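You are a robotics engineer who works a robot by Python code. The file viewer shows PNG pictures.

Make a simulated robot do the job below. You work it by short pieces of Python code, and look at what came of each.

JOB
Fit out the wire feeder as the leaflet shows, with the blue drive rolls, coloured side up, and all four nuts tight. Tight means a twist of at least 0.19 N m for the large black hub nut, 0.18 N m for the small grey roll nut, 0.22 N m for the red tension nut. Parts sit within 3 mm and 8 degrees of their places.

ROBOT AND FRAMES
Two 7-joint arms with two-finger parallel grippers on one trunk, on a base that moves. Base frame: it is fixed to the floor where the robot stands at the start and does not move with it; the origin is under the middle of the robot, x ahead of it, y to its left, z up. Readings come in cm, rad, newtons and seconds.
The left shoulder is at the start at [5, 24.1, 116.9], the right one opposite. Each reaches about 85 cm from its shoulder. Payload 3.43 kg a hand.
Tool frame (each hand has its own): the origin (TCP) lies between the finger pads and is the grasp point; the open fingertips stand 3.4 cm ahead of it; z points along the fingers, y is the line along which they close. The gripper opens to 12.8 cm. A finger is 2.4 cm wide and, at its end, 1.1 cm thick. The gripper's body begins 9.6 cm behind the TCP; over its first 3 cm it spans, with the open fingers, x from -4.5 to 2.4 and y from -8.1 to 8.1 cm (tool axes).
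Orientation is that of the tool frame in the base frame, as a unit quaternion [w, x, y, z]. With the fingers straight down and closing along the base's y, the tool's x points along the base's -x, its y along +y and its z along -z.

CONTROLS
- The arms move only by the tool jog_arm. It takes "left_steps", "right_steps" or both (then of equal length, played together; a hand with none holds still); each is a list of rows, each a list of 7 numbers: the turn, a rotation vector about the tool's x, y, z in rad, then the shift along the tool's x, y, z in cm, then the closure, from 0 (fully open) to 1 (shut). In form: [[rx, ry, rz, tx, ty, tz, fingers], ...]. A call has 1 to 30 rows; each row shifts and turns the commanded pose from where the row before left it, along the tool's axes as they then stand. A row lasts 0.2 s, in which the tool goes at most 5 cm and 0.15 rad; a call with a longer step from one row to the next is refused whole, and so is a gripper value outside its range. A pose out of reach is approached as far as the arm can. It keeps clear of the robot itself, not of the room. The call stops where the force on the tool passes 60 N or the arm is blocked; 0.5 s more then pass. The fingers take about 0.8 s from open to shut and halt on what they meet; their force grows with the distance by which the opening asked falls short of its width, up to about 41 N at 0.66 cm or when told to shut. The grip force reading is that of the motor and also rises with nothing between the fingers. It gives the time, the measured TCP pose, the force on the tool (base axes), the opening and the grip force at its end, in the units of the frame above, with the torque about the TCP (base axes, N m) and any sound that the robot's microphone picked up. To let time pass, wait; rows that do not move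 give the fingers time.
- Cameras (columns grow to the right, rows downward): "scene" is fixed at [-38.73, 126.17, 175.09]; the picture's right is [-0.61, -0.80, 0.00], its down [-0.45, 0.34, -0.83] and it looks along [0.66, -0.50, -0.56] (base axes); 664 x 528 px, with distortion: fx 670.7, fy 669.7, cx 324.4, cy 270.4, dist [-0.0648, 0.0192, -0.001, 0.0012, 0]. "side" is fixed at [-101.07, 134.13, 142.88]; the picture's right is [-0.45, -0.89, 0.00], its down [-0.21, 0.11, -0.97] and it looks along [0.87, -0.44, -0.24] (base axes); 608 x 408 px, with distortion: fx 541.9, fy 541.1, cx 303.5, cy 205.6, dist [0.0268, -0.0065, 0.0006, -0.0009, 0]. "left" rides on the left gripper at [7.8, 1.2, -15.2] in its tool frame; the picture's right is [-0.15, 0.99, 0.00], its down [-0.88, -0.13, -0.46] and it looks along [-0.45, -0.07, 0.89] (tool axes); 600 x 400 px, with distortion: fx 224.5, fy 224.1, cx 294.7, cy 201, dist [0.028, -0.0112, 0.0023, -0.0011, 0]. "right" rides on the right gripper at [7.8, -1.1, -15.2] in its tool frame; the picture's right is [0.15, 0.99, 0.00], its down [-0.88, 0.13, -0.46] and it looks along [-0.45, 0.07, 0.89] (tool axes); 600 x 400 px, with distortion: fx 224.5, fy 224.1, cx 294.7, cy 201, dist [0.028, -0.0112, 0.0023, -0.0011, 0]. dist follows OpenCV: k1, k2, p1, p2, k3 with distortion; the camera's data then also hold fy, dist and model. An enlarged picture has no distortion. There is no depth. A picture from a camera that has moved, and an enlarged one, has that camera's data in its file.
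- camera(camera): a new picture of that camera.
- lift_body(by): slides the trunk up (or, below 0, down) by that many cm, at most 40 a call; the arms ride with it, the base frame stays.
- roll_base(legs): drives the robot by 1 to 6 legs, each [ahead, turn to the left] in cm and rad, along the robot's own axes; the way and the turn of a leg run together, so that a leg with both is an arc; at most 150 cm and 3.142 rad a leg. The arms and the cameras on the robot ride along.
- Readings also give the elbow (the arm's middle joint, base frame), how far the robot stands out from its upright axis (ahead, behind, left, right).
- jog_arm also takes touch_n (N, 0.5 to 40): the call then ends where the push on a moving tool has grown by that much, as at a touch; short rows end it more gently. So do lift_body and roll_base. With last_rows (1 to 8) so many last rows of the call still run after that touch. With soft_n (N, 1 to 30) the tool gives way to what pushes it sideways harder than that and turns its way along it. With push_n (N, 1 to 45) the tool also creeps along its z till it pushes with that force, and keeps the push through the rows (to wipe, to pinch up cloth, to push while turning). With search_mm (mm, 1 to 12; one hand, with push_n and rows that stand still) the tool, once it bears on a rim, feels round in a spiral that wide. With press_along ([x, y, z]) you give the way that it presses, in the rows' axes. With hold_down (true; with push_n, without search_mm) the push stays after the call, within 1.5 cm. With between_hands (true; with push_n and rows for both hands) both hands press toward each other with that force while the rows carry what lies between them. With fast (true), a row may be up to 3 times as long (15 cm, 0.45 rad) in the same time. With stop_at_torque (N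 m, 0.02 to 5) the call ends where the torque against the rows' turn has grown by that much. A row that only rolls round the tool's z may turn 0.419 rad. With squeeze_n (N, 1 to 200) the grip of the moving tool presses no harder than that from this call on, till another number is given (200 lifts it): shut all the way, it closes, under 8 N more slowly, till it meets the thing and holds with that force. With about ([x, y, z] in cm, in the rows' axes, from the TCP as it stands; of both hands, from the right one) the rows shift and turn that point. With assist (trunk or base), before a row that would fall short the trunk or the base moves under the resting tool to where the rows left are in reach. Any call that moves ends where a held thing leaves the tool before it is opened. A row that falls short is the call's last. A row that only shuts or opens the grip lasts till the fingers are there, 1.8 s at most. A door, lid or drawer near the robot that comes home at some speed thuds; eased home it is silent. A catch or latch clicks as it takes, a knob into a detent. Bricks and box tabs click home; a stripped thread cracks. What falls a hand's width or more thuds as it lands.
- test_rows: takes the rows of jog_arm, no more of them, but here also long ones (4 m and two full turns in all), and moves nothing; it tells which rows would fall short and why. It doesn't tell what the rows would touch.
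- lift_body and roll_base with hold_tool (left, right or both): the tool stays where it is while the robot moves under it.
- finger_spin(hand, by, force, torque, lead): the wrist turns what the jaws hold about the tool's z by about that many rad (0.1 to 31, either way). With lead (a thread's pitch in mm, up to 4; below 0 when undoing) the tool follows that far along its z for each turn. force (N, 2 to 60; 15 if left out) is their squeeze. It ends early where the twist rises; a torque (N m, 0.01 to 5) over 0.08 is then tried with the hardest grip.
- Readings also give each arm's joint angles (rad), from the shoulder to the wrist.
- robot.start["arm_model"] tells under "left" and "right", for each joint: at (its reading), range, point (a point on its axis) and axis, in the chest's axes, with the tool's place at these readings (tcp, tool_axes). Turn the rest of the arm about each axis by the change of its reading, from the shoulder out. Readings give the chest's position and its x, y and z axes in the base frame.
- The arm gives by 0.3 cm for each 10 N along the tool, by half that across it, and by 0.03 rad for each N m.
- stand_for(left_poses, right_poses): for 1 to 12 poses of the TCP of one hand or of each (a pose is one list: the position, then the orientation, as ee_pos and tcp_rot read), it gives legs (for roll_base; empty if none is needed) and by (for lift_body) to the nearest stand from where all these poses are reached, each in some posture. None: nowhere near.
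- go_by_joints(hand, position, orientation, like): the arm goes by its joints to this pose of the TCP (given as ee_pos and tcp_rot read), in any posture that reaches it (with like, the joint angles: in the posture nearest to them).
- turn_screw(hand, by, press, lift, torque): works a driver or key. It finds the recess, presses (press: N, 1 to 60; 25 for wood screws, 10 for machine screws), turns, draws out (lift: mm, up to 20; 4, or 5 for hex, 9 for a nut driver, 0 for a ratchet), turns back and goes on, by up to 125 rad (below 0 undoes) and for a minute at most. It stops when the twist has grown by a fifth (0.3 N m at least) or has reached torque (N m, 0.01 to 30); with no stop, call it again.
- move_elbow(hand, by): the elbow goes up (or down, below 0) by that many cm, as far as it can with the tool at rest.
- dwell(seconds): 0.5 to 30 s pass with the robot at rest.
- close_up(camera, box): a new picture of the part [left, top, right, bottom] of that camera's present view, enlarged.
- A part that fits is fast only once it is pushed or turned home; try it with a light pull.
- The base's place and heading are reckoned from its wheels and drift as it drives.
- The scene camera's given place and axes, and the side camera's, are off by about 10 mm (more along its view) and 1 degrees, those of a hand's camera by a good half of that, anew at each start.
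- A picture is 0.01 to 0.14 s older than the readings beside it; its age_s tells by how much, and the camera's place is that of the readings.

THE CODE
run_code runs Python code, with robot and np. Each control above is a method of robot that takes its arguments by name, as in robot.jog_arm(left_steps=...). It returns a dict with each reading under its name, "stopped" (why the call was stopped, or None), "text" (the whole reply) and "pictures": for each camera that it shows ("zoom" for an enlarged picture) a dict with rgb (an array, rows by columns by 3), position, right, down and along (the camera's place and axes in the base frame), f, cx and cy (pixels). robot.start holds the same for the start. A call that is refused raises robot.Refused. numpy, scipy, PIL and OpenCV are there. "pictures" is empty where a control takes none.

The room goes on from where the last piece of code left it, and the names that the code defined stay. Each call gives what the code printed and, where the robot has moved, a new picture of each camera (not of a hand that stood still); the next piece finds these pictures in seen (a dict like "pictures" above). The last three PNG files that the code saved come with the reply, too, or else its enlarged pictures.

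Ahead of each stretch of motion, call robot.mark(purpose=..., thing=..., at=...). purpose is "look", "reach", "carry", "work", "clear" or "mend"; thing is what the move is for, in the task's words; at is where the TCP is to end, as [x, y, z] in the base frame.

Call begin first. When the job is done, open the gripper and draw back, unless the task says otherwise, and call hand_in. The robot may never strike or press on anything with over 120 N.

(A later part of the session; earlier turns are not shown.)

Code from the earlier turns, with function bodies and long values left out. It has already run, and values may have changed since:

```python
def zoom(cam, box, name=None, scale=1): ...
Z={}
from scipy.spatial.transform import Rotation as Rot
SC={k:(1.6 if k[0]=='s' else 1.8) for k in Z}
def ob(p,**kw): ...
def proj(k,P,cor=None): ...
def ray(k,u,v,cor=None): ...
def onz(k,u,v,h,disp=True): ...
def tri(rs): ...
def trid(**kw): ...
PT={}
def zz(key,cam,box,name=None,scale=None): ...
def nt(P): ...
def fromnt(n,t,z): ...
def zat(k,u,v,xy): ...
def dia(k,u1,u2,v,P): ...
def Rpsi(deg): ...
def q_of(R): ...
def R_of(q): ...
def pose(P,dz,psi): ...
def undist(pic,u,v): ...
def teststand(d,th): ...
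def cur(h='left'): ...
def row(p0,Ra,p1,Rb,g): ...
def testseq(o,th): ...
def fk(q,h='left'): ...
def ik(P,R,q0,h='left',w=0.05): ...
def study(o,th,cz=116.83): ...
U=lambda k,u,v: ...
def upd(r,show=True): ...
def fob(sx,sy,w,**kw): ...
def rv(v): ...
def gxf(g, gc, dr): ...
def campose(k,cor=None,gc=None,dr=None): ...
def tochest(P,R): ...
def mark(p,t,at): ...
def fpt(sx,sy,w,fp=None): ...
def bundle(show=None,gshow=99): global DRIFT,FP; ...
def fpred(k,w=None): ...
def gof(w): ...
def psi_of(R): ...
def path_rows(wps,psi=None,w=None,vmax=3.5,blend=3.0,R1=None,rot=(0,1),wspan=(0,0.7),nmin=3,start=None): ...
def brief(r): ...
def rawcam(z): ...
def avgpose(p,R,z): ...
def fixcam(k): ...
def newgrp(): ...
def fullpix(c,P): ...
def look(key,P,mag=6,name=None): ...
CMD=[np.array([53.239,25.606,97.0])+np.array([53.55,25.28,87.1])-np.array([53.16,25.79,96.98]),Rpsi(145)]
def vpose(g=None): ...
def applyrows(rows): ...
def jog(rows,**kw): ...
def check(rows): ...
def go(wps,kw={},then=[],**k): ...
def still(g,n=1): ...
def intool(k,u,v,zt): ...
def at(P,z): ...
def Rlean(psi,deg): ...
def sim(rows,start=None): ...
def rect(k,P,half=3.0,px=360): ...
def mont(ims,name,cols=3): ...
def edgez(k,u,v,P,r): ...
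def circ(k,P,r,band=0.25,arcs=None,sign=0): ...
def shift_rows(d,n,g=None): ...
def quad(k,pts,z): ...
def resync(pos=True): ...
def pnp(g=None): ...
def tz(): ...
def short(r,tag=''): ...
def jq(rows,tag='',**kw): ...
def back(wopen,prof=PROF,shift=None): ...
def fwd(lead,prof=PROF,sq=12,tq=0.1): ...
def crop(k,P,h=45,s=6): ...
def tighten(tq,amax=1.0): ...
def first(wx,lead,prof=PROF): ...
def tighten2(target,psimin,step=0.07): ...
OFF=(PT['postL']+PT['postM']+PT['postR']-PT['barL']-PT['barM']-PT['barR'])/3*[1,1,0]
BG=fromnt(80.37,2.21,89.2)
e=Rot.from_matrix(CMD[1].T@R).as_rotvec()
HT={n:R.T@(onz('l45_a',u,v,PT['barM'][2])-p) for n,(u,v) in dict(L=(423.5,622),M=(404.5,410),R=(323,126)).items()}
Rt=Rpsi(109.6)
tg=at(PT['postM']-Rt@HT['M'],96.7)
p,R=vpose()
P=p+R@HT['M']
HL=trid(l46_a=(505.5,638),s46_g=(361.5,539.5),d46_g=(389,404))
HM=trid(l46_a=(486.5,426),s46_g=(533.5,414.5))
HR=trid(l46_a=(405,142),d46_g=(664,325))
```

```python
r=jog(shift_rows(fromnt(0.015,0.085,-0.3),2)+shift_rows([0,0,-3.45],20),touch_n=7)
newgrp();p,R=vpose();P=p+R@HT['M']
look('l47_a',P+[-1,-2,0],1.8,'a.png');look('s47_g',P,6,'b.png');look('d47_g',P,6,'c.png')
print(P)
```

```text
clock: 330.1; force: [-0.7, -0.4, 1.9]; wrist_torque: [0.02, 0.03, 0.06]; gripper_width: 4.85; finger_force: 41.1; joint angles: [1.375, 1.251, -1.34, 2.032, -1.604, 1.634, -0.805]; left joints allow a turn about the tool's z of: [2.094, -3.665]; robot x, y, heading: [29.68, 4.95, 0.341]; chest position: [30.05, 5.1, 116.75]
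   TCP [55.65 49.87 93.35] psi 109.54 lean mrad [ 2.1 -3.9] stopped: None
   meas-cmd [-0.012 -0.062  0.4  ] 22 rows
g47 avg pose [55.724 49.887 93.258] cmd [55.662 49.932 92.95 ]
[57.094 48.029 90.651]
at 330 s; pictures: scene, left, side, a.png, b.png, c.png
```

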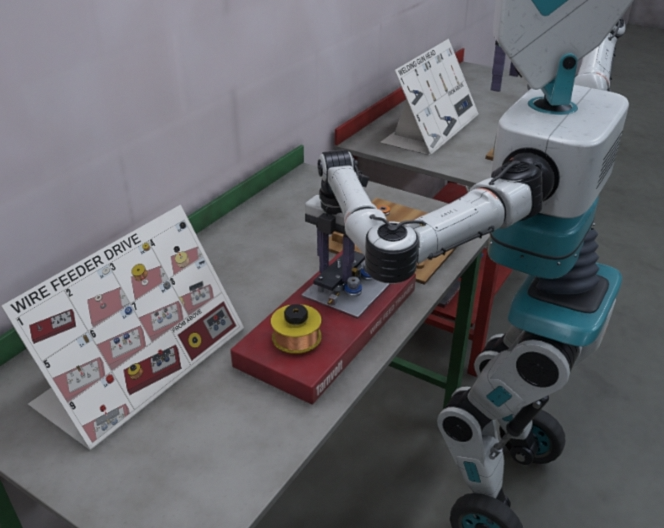

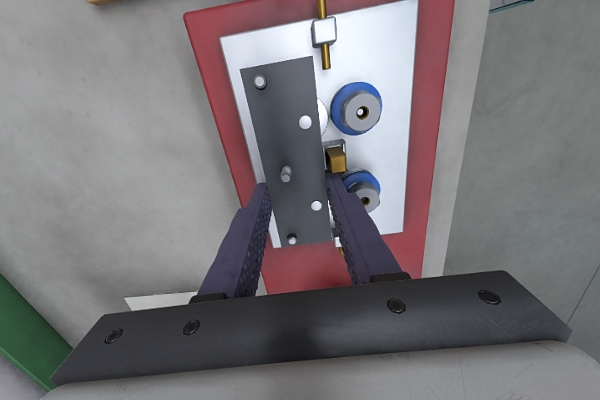

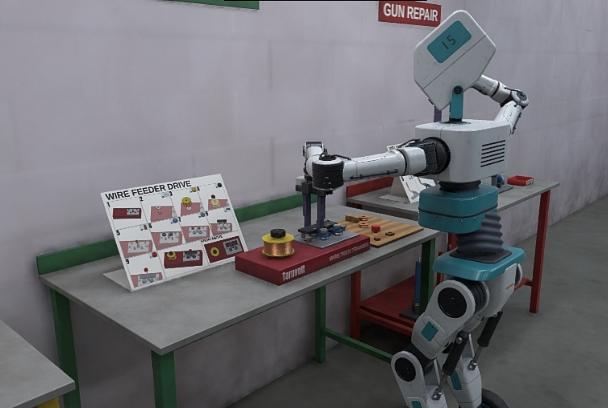

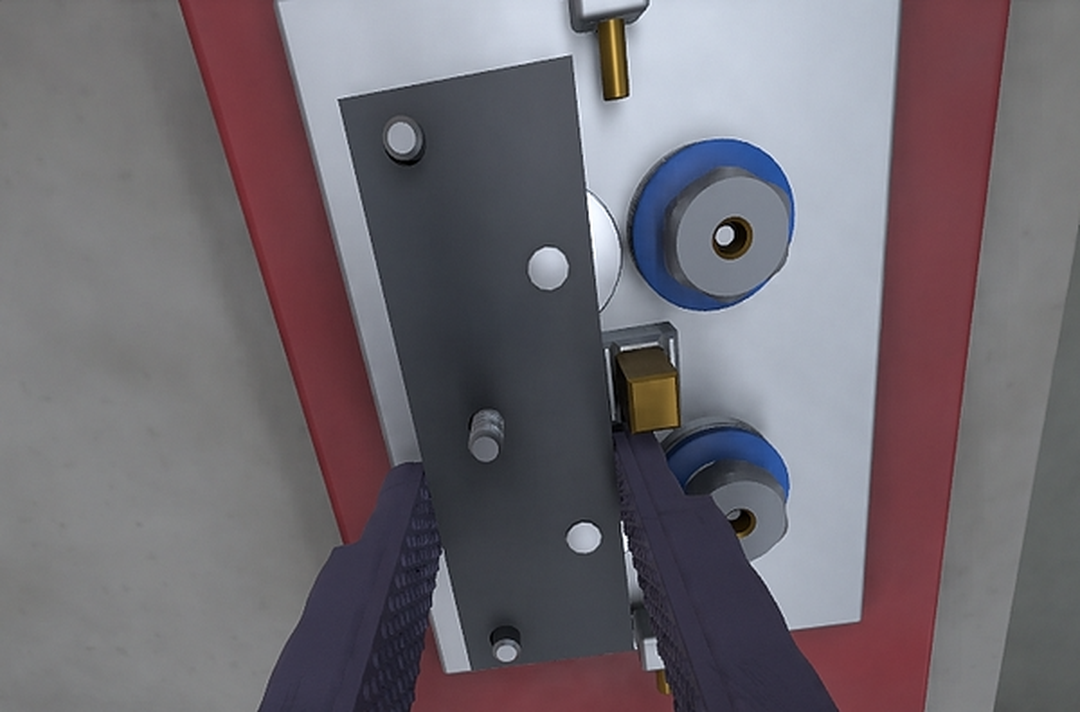

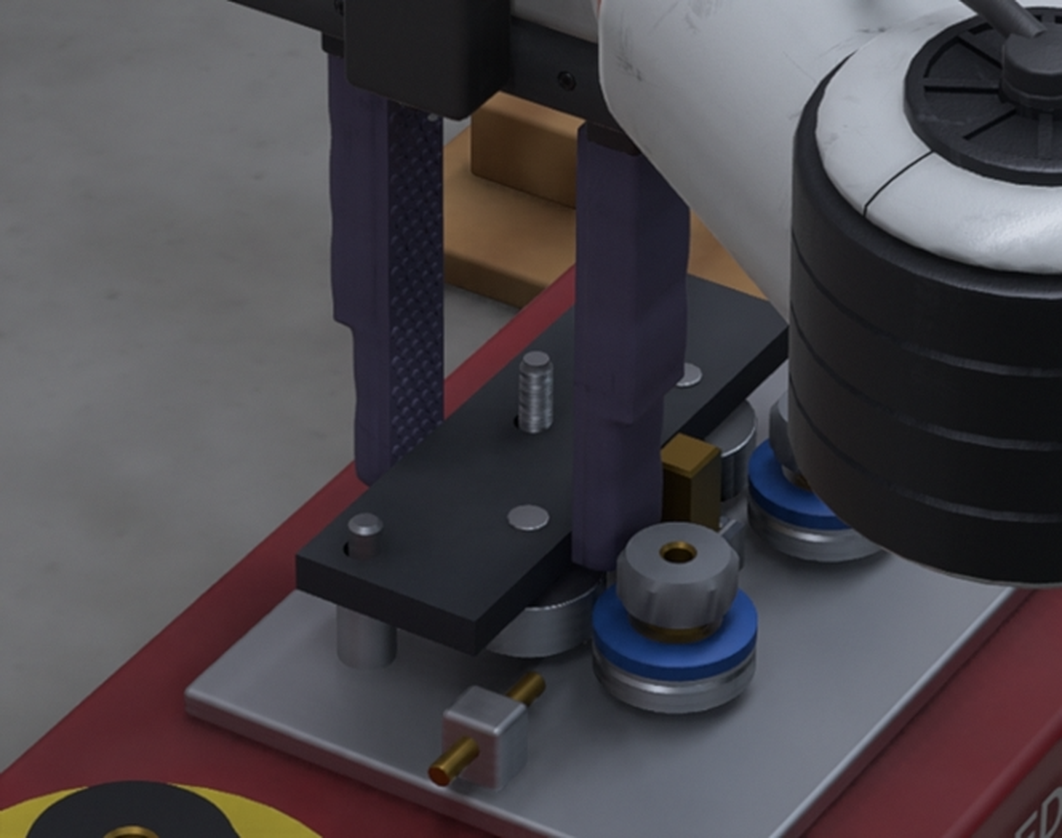

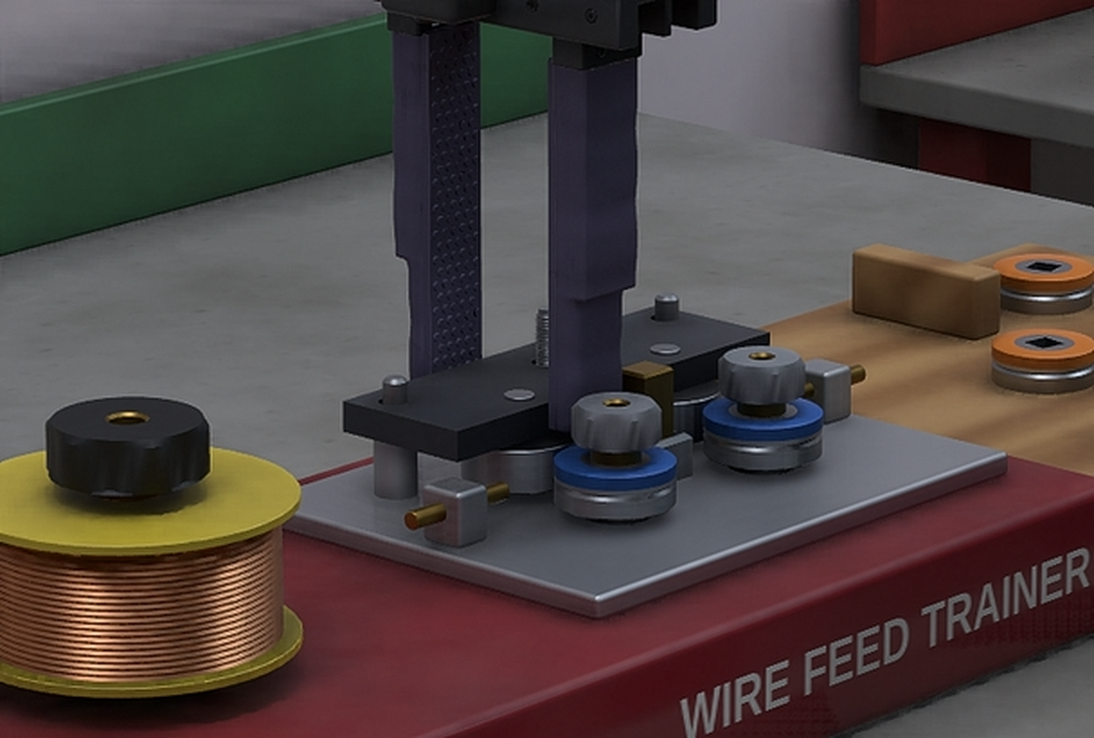

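```python
ob('postR',l47_a=(401.5,136.5));ob('postM',l47_a=(485,448));ob('postL',l47_a=(506,652));ob('shR',l47_a=(725,235.5));pnp()
print('bar top',zat('d47_g',519,394.5,PT['rivL']+OFF)-(PT['rivL'][2]-PT['barL'][2]),zat('d47_g',665,348.5,PT['rivR']+OFF)-(PT['rivR'][2]-PT['barR'][2]))
mark('clear','pressure bar',at(CMD[0],98))
jq(shift_rows([0,0,0.2],1)+still(gof(5.35)),'open')
tg=at(PT['red'],91.2)
mark('reach','red tension nut',at(PT['red'],87.6))
go([at(CMD[0],100),at(tg,97),tg],psi=148,w=4.9,wspan=(0.3,0.8),rot=(0.2,0.85),vmax=4.0,blend=2.5)
newgrp()
look('l48_a',PT['red']+[3,0,0],2.4,'a.png');look('d48_p',PT['sock'],6,'b.png')
for n in('red','or1'): print(n,(proj('l48_a',PT[n])+.5)*1.8)
```

```text
pnp 4 0 [ 0.082 -0.145  0.549] [-0.014  0.045  0.065] maxres 0.79 tcp [55.71  49.932 93.323] true-cmd [0.048 0.    0.373]
bar top 90.74954157325114 90.74194475385478
open t 331.0 F [0.9, 0.9, 0.7] Tq [0.0, 0.01, -0.01] w 5.36 0.1 p [55.7  49.88 93.14] psi 109.5 []
clock: 334.3; force: [0.2, 0.8, -0.3]; wrist_torque: [0.0, -0.01, -0.01]; gripper_width: 5.07; finger_force: 0.1; joint angles: [1.45, 0.382, -1.513, 2.0, -1.662, 1.627, 0.707]; left joints allow a turn about the tool's z of: [3.665, -2.269]; robot x, y, heading: [29.68, 4.95, 0.341]; chest position: [30.07, 5.11, 116.77]
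   TCP [61.54 20.4  91.34] psi 147.84 lean mrad [-6.9 -2.2] stopped: None
   meas-cmd [ 0.023 -0.163  0.14 ] 14 rows
g48 avg pose [61.539 20.449 91.326] cmd [61.517 20.563 91.2  ]
red [631.072 453.27 ]
or1 [370.059 171.867]
at 334 s; pictures: scene, left, side, a.png, b.png
```

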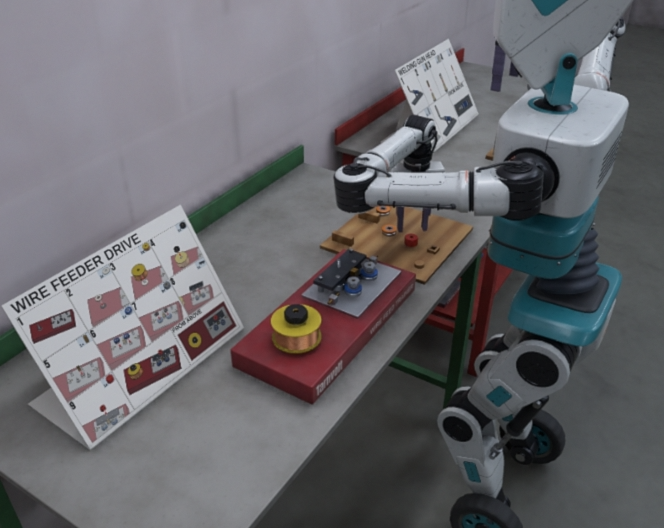

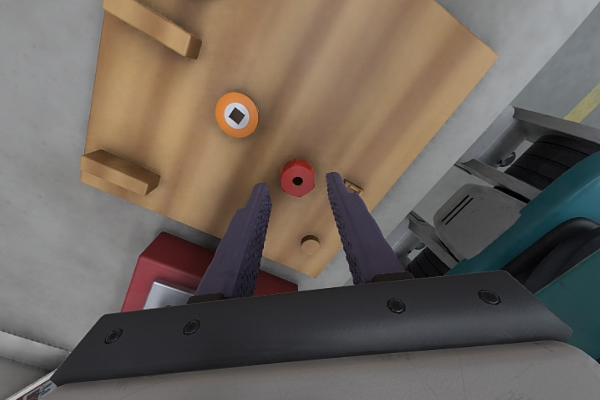

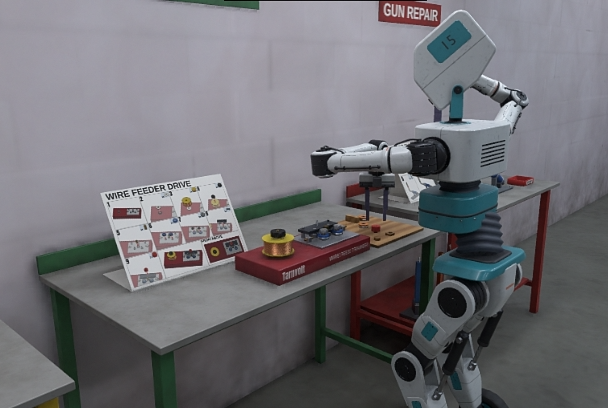

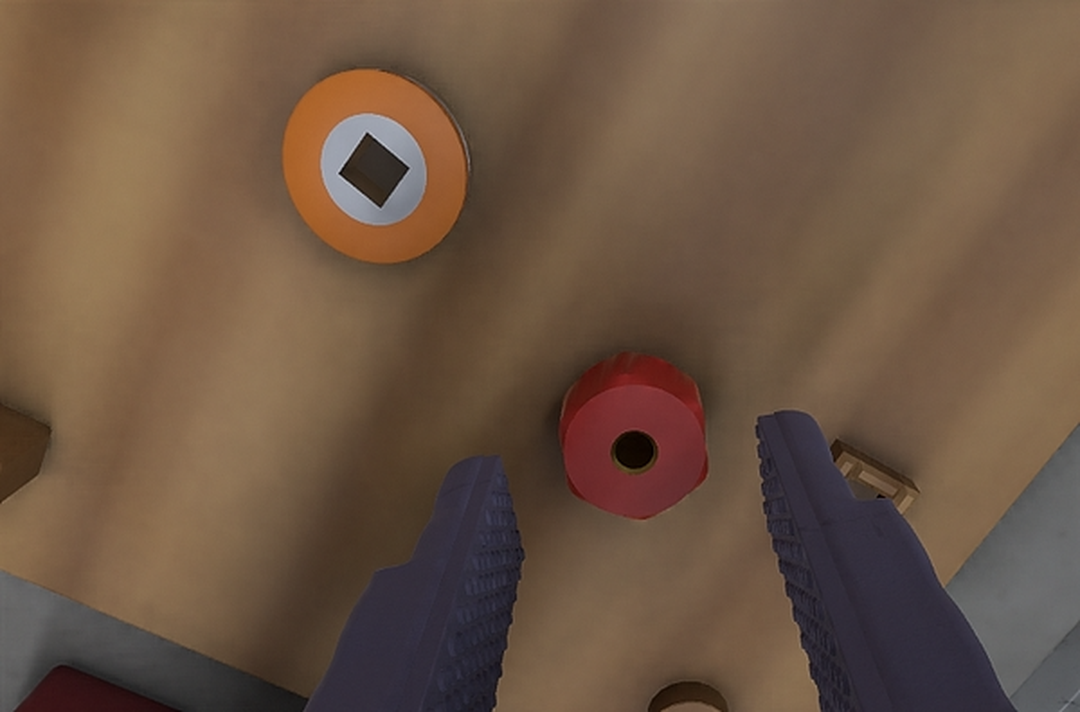

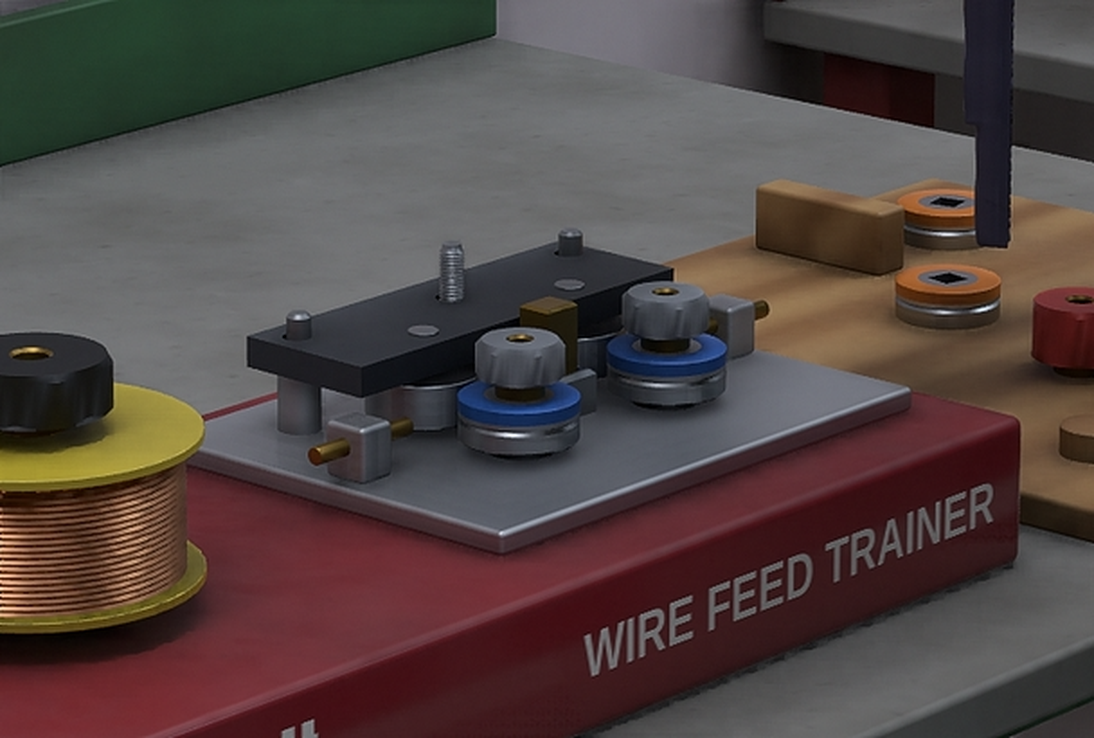

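```python
ob('red',l48_a=(634,452));ob('or1',l48_a=(374,170));pnp()
p,R=vpose(); e=Rot.from_matrix(CMD[1].T@R).as_rotvec(); CMD[1]=CMD[1]@rv(e*0.4)
d=at(PT['red'],87.8)-p; assert np.hypot(*d[:2])<0.4
r=go([CMD[0]+d],psi=148,vmax=1.2,w=4.2,then=still(1),kw=dict(squeeze_n=20))
assert 3.1<r['left_gripper_width']<3.6
tg=at(PT['postM'],97.6)+[-0.02,0.08,0]
mark('carry','red tension nut',at(PT['postM'],95.9))
go([at(CMD[0],99),at(tg,101),tg],vmax=4.0,blend=3)
newgrp();p,R=vpose();P=p+R@[0,0,2.05]
look('l49_a',P+[0,-3,0],2.2,'a.png');look('s49_g',P,6,'b.png');look('d49_g',P,6,'c.png');
for n in('postR','shR'): print(n,(proj('l49_a',PT[n])+.5)*1.8)
```

```text
pnp 2 0 [ 0.093 -0.084  0.221] [0.026 0.071 0.02 ] maxres 0.36 tcp [61.565 20.521 91.346] true-cmd [ 0.048 -0.042  0.146]
clock: 336.3; force: [-0.2, -0.3, -0.3]; wrist_torque: [0.01, 0.0, 0.03]; gripper_width: 3.42; finger_force: 19.5; joint angles: [1.393, 0.386, -1.573, 2.0, -1.756, 1.574, 0.707]; left joints allow a turn about the tool's z of: [3.665, -2.443]; robot x, y, heading: [29.69, 4.95, 0.341]; chest position: [30.07, 5.11, 116.77]
   TCP [61.57 20.47 87.74] psi 147.95 lean mrad [8.8 1.6] stopped: None
   meas-cmd [ 0.101 -0.136  0.086] 5 rows
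clock: 339.5; force: [0.4, 0.3, -0.7]; wrist_torque: [-0.01, 0.0, -0.01]; gripper_width: 3.42; finger_force: 19.3; joint angles: [1.497, 1.175, -1.333, 2.014, -1.524, 1.735, -0.066]; left joints allow a turn about the tool's z of: [2.793, -2.967]; robot x, y, heading: [29.69, 4.95, 0.341]; chest position: [30.07, 5.12, 116.76]
   TCP [57.01 48.18 97.63] psi 147.95 lean mrad [ 1.9 -0.6] stopped: None
   meas-cmd [-0.012  0.104  0.03 ] 14 rows
g49 avg pose [57.08  48.156 97.659] cmd [57.022 48.076 97.6  ]
postR [555.245 120.474]
shR [699.199 356.565]
at 340 s; pictures: scene, left, side, a.png, b.png, c.png
```

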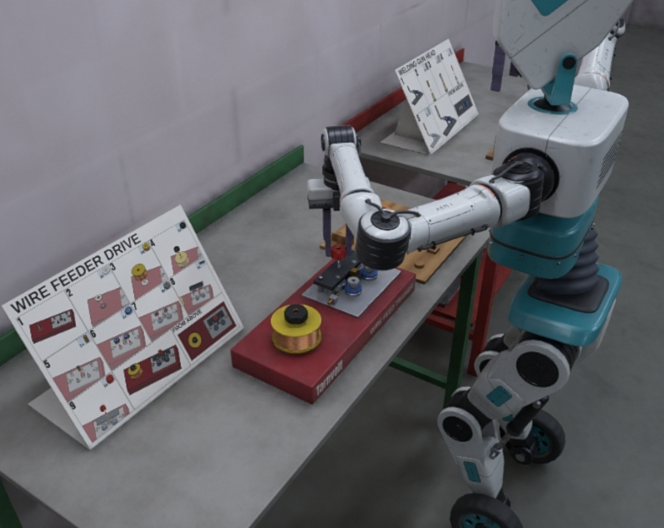

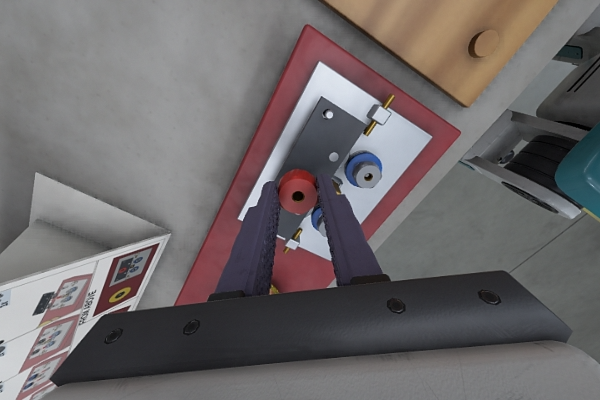

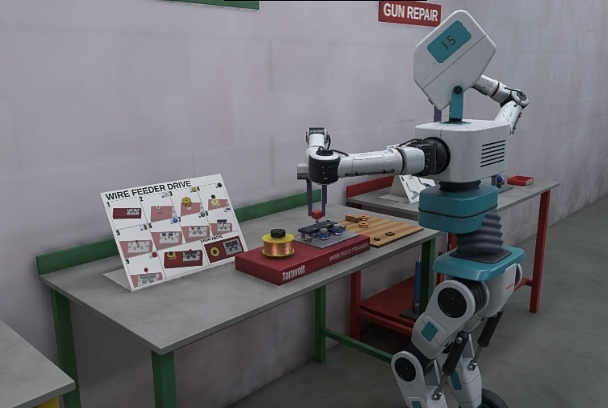

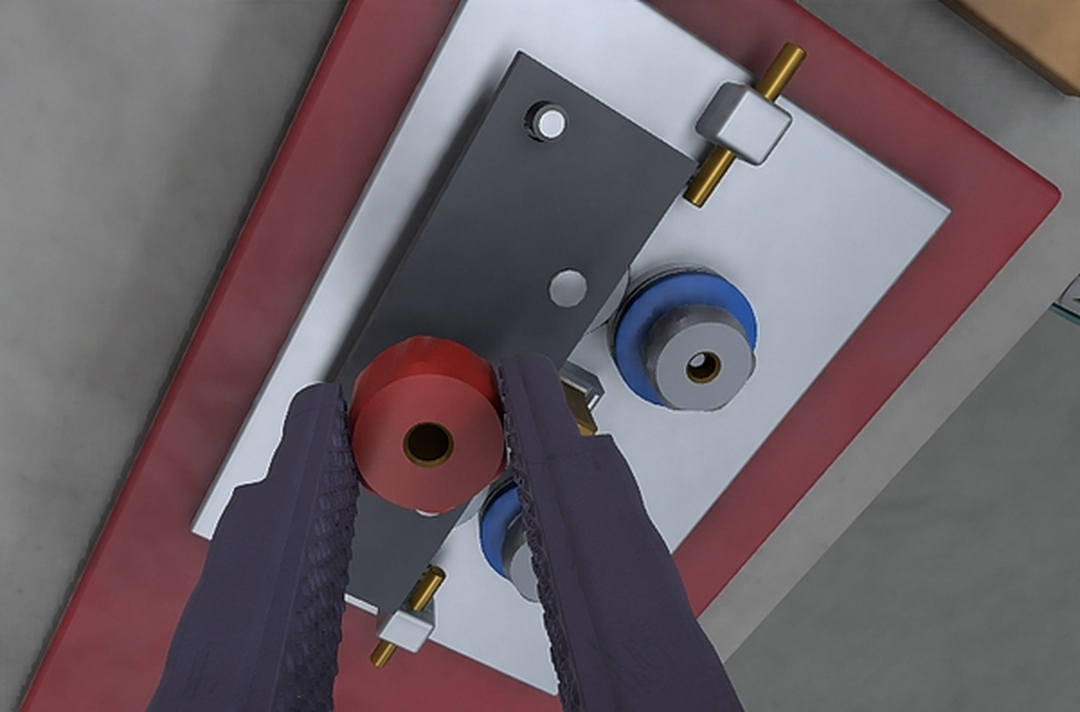

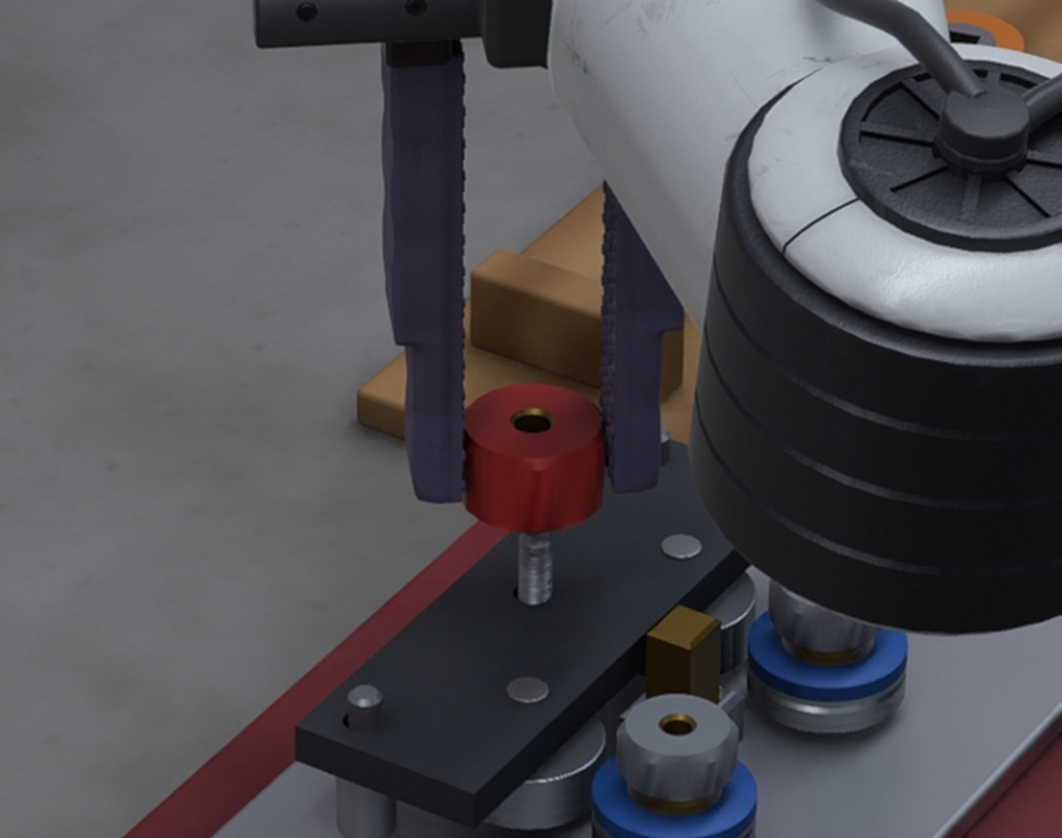

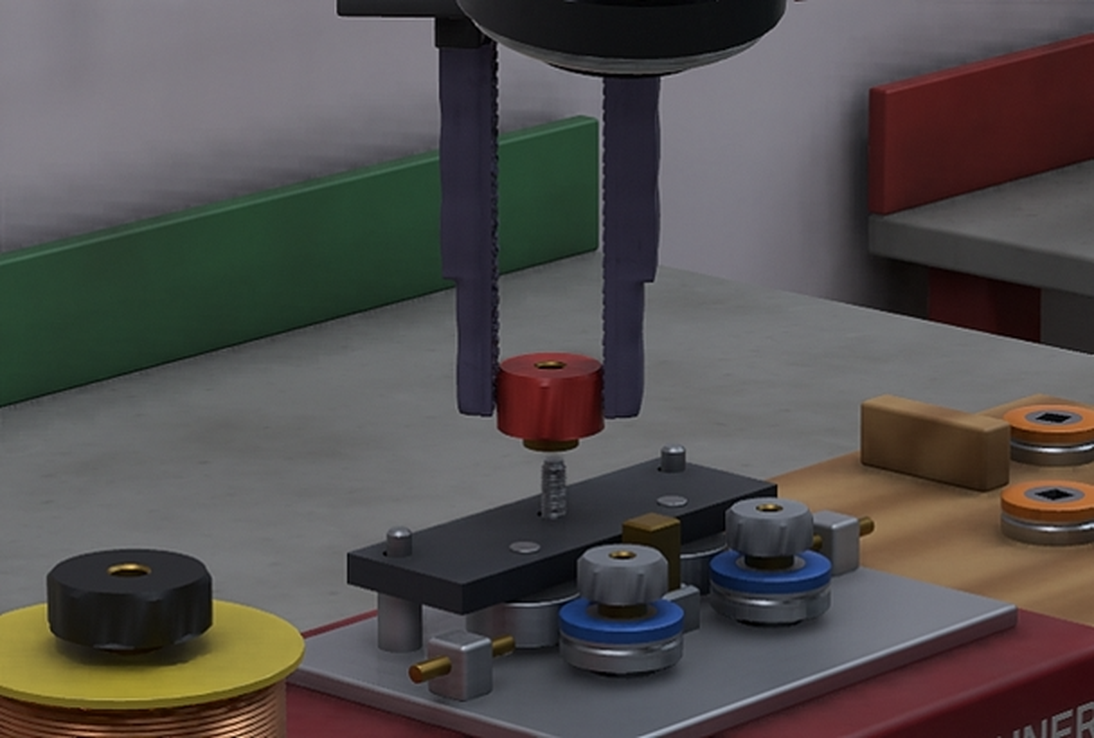

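```python
ob('postR',l49_a=(551.5,124));ob('shR',l49_a=(697,359));pnp()
W=trid(l49_a=(428,444),s49_g=(531.5,420),d49_g=(549.5,365.5))
print(W, PT['postM'], PT['postM']-W)
print(CMD, cur())
```

```text
pnp 2 0 [-0.05  -0.047 -0.236] [ 0.007 -0.093 -0.015] maxres 0.6 tcp [57.087 48.064 97.645] true-cmd [ 0.065 -0.012  0.045]
[57.152 48.058 95.602] [57.042 47.996 92.511] [-0.11  -0.062 -3.091]
[array([57.022, 48.076, 97.6  ]), array([[ 0.848, -0.53 ,  0.   ],
       [-0.53 , -0.848, -0.   ],
       [-0.   , -0.   , -1.   ]])] (array([57.01, 48.18, 97.63]), array([[ 0.848, -0.531,  0.002],
       [-0.531, -0.848, -0.001],
       [ 0.002, -0.001, -1.   ]]))
at 340 s; pictures: none, as the robot has not moved
```

```python
d=PT['postM']-W; d[2]=-0.25
mark('carry','red tension nut',[CMD[0][0]+d[0],CMD[0][1]+d[1],95.85])
r=jog(shift_rows(d,2)+shift_rows([0,0,-1.9],16),touch_n=3)
g=newgrp()
look('d50_g',at(PT['postM'],92.5),6,'d50.png'); look('s50_g',at(PT['postM'],92.5),6,'s50.png')
```

```text
clock: 341.6; force: [0.7, 1.1, -0.2]; wrist_torque: [0.0, 0.01, 0.0]; gripper_width: 3.42; finger_force: 19.9; joint angles: [1.484, 1.18, -1.337, 2.025, -1.536, 1.721, -0.061]; left joints allow a turn about the tool's z of: [2.793, -2.967]; robot x, y, heading: [29.68, 4.95, 0.341]; chest position: [30.07, 5.11, 116.76]; stopped in row 8 (left hand): the force on the tool changed by as much as was asked; the commanded pose now lies on the row's line, as far along as the tool got
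   TCP [56.91 47.94 97.13] psi 147.95 lean mrad [2.5 1.4] stopped: stopped in row 8 (left hand): the force on the tool changed by as much as was asked; the commanded pose now lies on the row's line, as far along as the tool got
   meas-cmd [-0.002 -0.074  1.68 ] 18 rows
g50 avg pose [56.965 47.915 97.092] cmd [56.912 48.014 95.45 ]
at 342 s; pictures: scene, left, side, d50.png, s50.png
```

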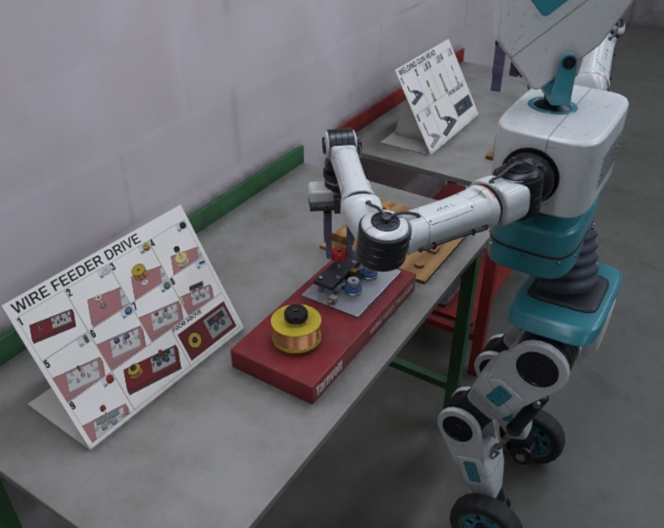

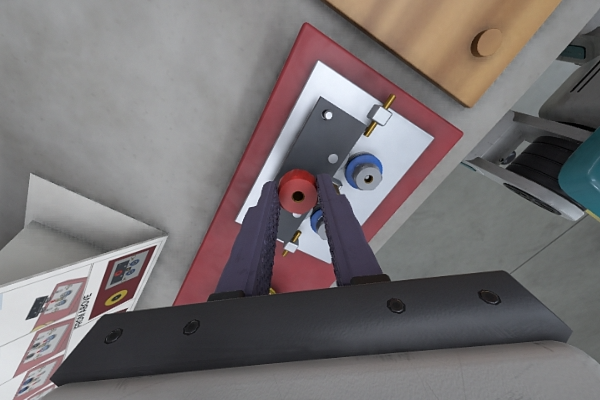

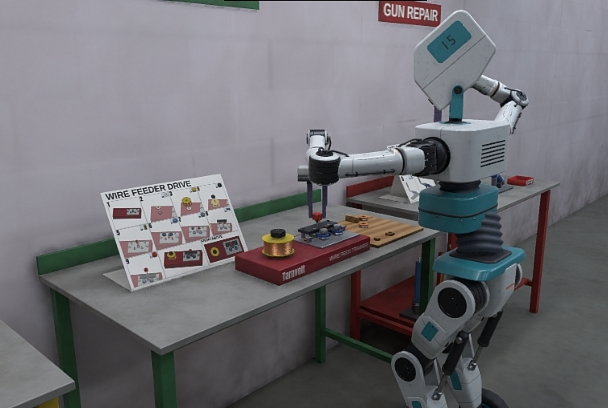

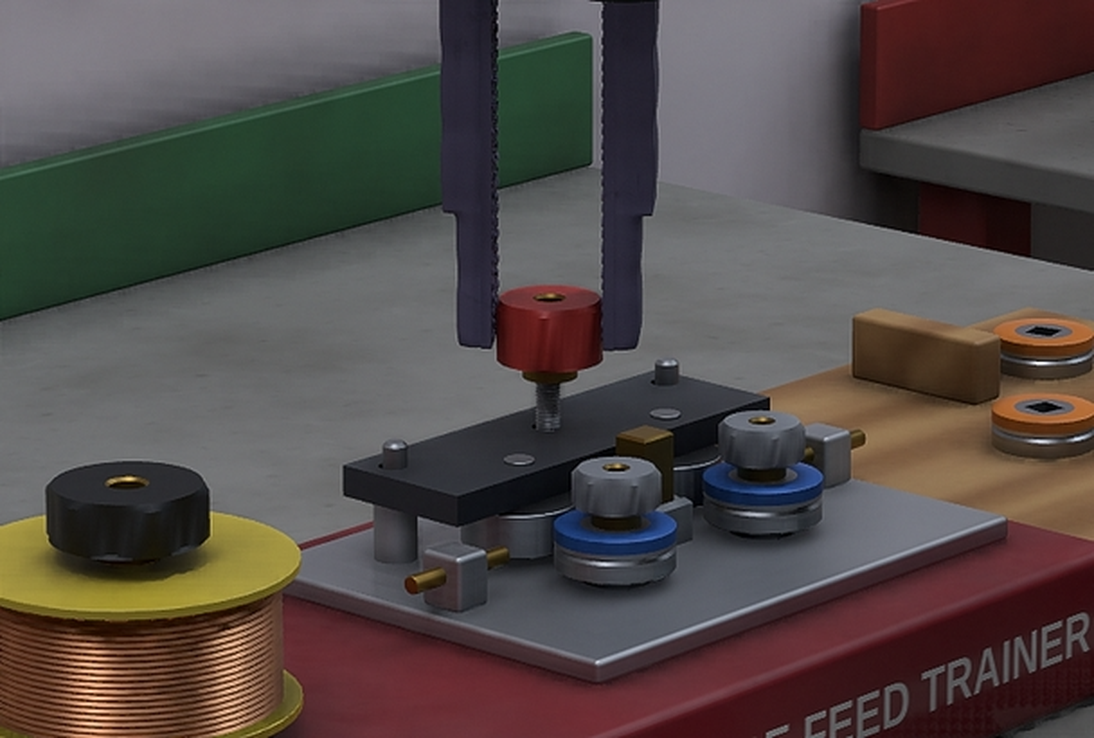

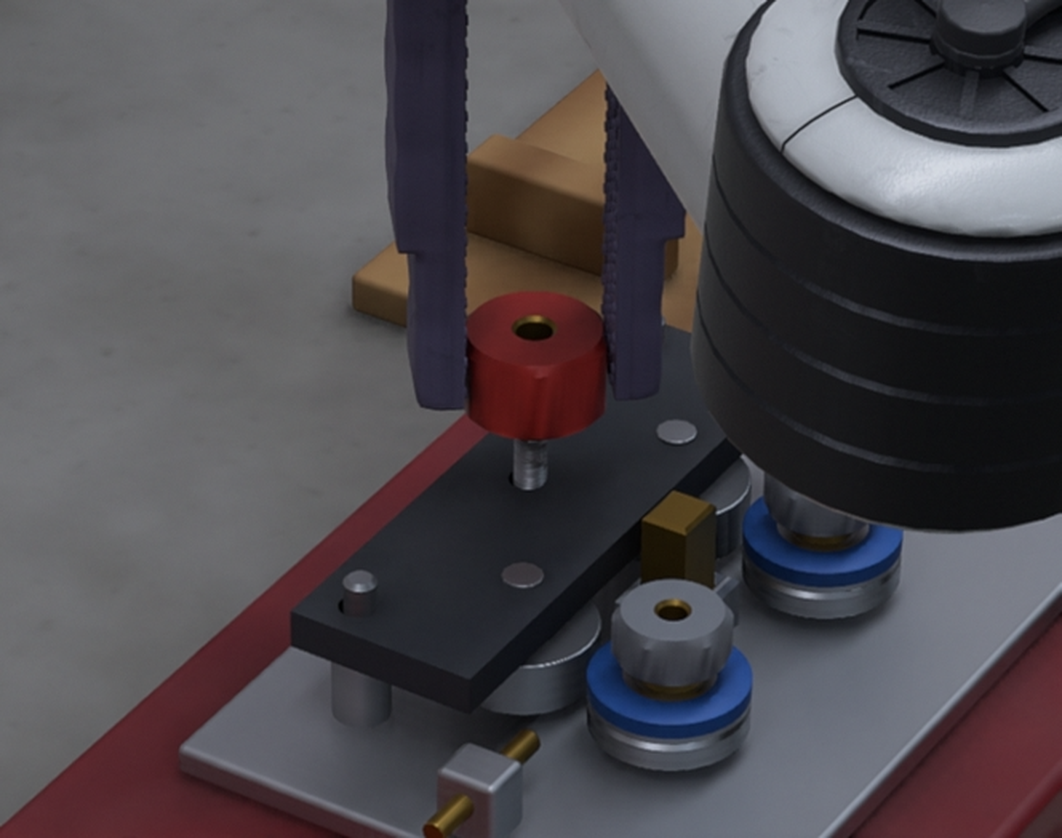

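```python
CMD[0][2]=97.10
look('l50_a',at(PT['postM'],93.0)+np.array([0.8,-2.0,0]),4,'l50.png')
for k in ('d50_g','s50_g'):
    for z in (90.8,92.4,95.1):
        print(k,z,proj(k,at(PT['postM'],z)))
from PIL import Image
a=Z['d50_g']['rgb']; print(a.shape)
im=Image.open('d50.png'); print(im.size)
im.crop((480,270,620,450)).resize((840,1080),Image.BICUBIC).save('d50c.png')
im=Image.open('s50.png'); print(im.size)
im.crop((450,280,620,500)).resize((850,1100),Image.BICUBIC).save('s50c.png')
```

```text
d50_g 90.8 [303.868 235.564]
d50_g 92.4 [303.81  208.882]
d50_g 95.1 [303.712 163.602]
s50_g 90.8 [330.913 296.981]
s50_g 92.4 [331.234 262.172]
s50_g 95.1 [331.784 202.456]
(410, 608, 3)
(1094, 738)
(1062, 838)
at 342 s; pictures: l50.png, d50c.png, s50c.png
```

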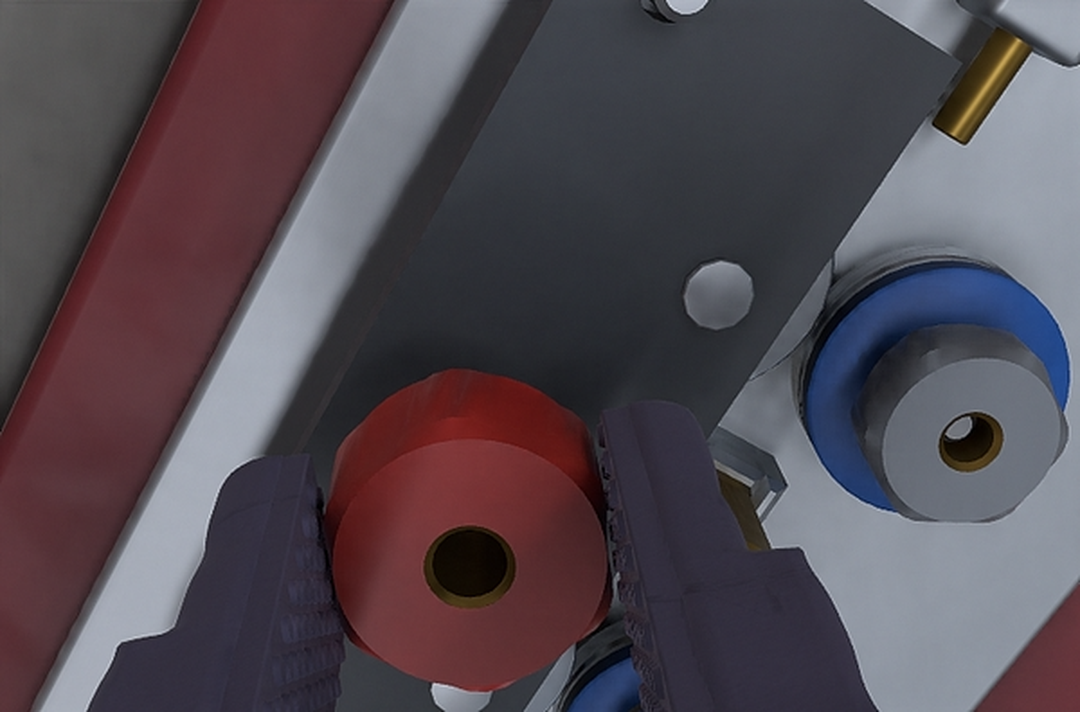

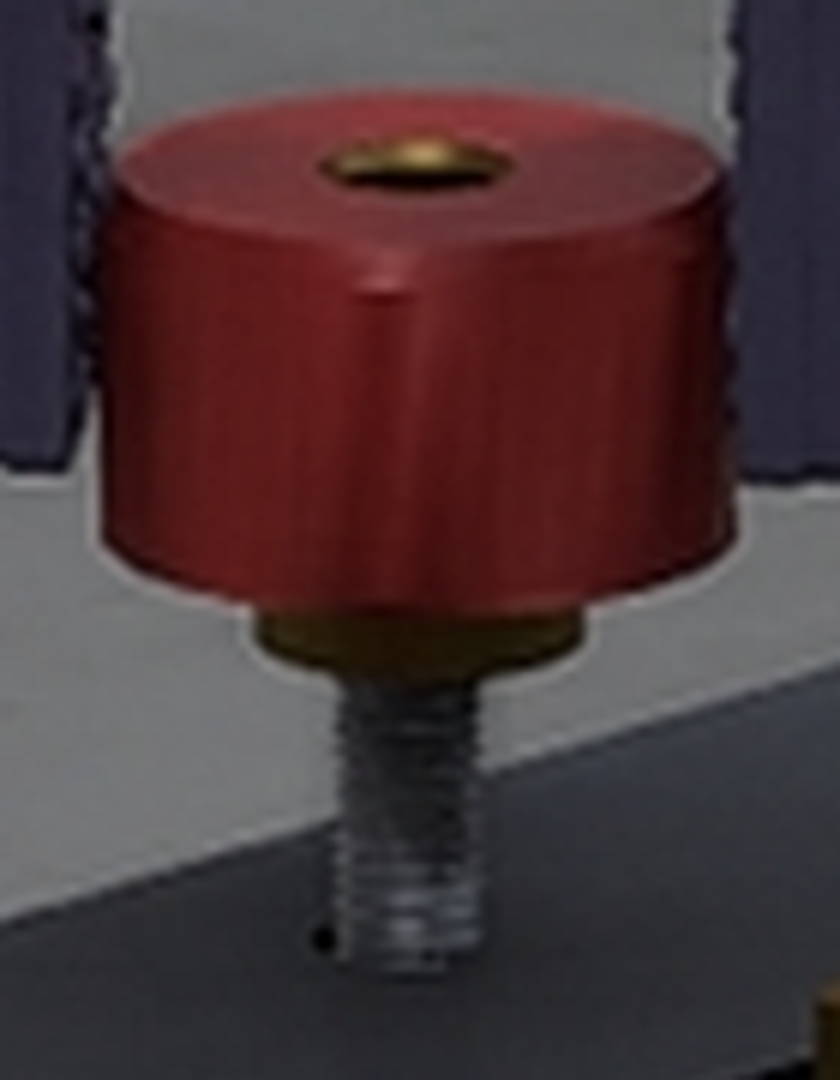

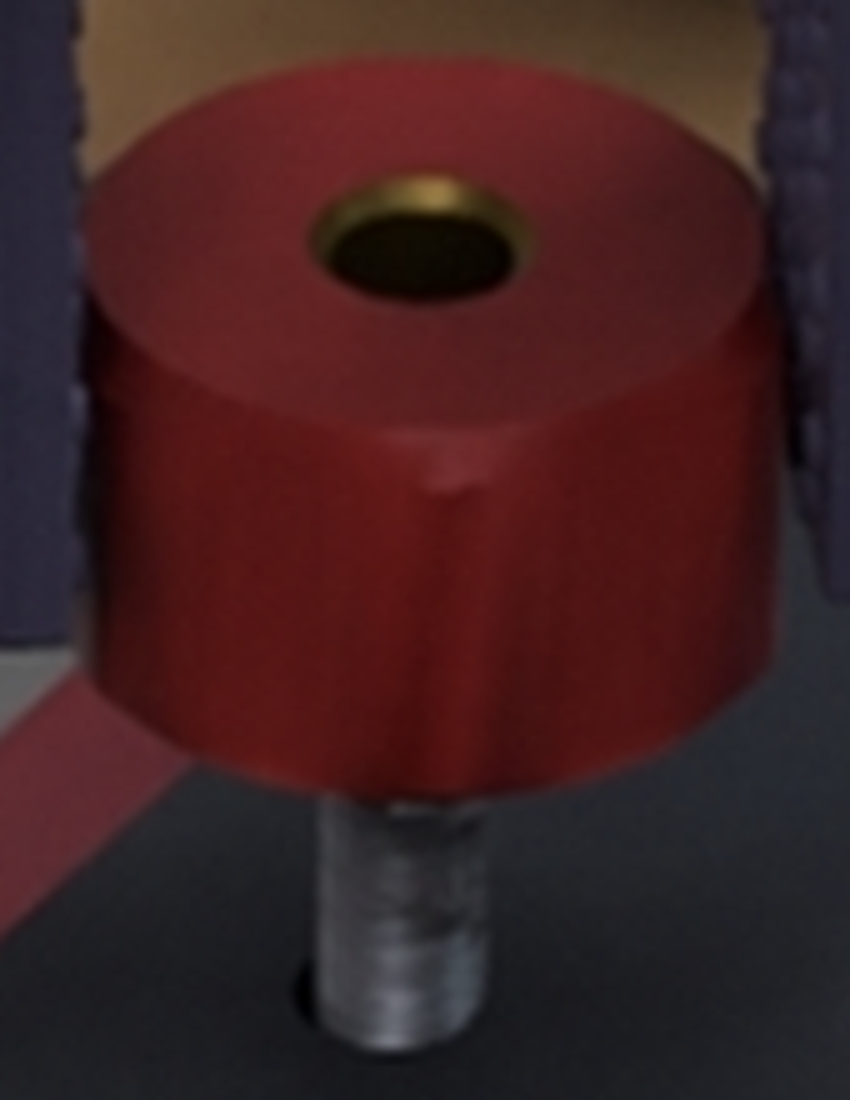

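```python
z0=CMD[0][2]
r=jog(shift_rows([0.065,0.05,-0.05],1)+shift_rows([0,0,-1.6],14),touch_n=5)
g=newgrp()
look('d51_g',at(PT['postM'],92.5),6,'d51.png'); look('s51_g',at(PT['postM'],92.5),6,'s51.png')
```

```text
clock: 345.1; force: [-0.4, -1.0, 0.0]; wrist_torque: [-0.01, -0.06, -0.02]; gripper_width: 3.42; finger_force: 19.5; joint angles: [1.457, 1.183, -1.347, 2.028, -1.559, 1.693, -0.066]; left joints allow a turn about the tool's z of: [2.793, -2.967]; robot x, y, heading: [29.68, 4.95, 0.341]; chest position: [30.06, 5.1, 116.75]; stopped in row 15 (left hand): the force on the tool changed by as much as was asked; the commanded pose now lies on the row's line, as far along as the tool got
   TCP [56.94 47.96 95.89] psi 147.95 lean mrad [4.4 0.8] stopped: stopped in row 15 (left hand): the force on the tool changed by as much as was asked; the commanded pose now lies on the row's line, as far along as the tool got
   meas-cmd [-0.037 -0.104  0.44 ] 15 rows
g51 avg pose [57.011 47.961 95.896] cmd [56.977 48.064 95.45 ]
at 345 s; pictures: scene, left, side, d51.png, s51.png
```

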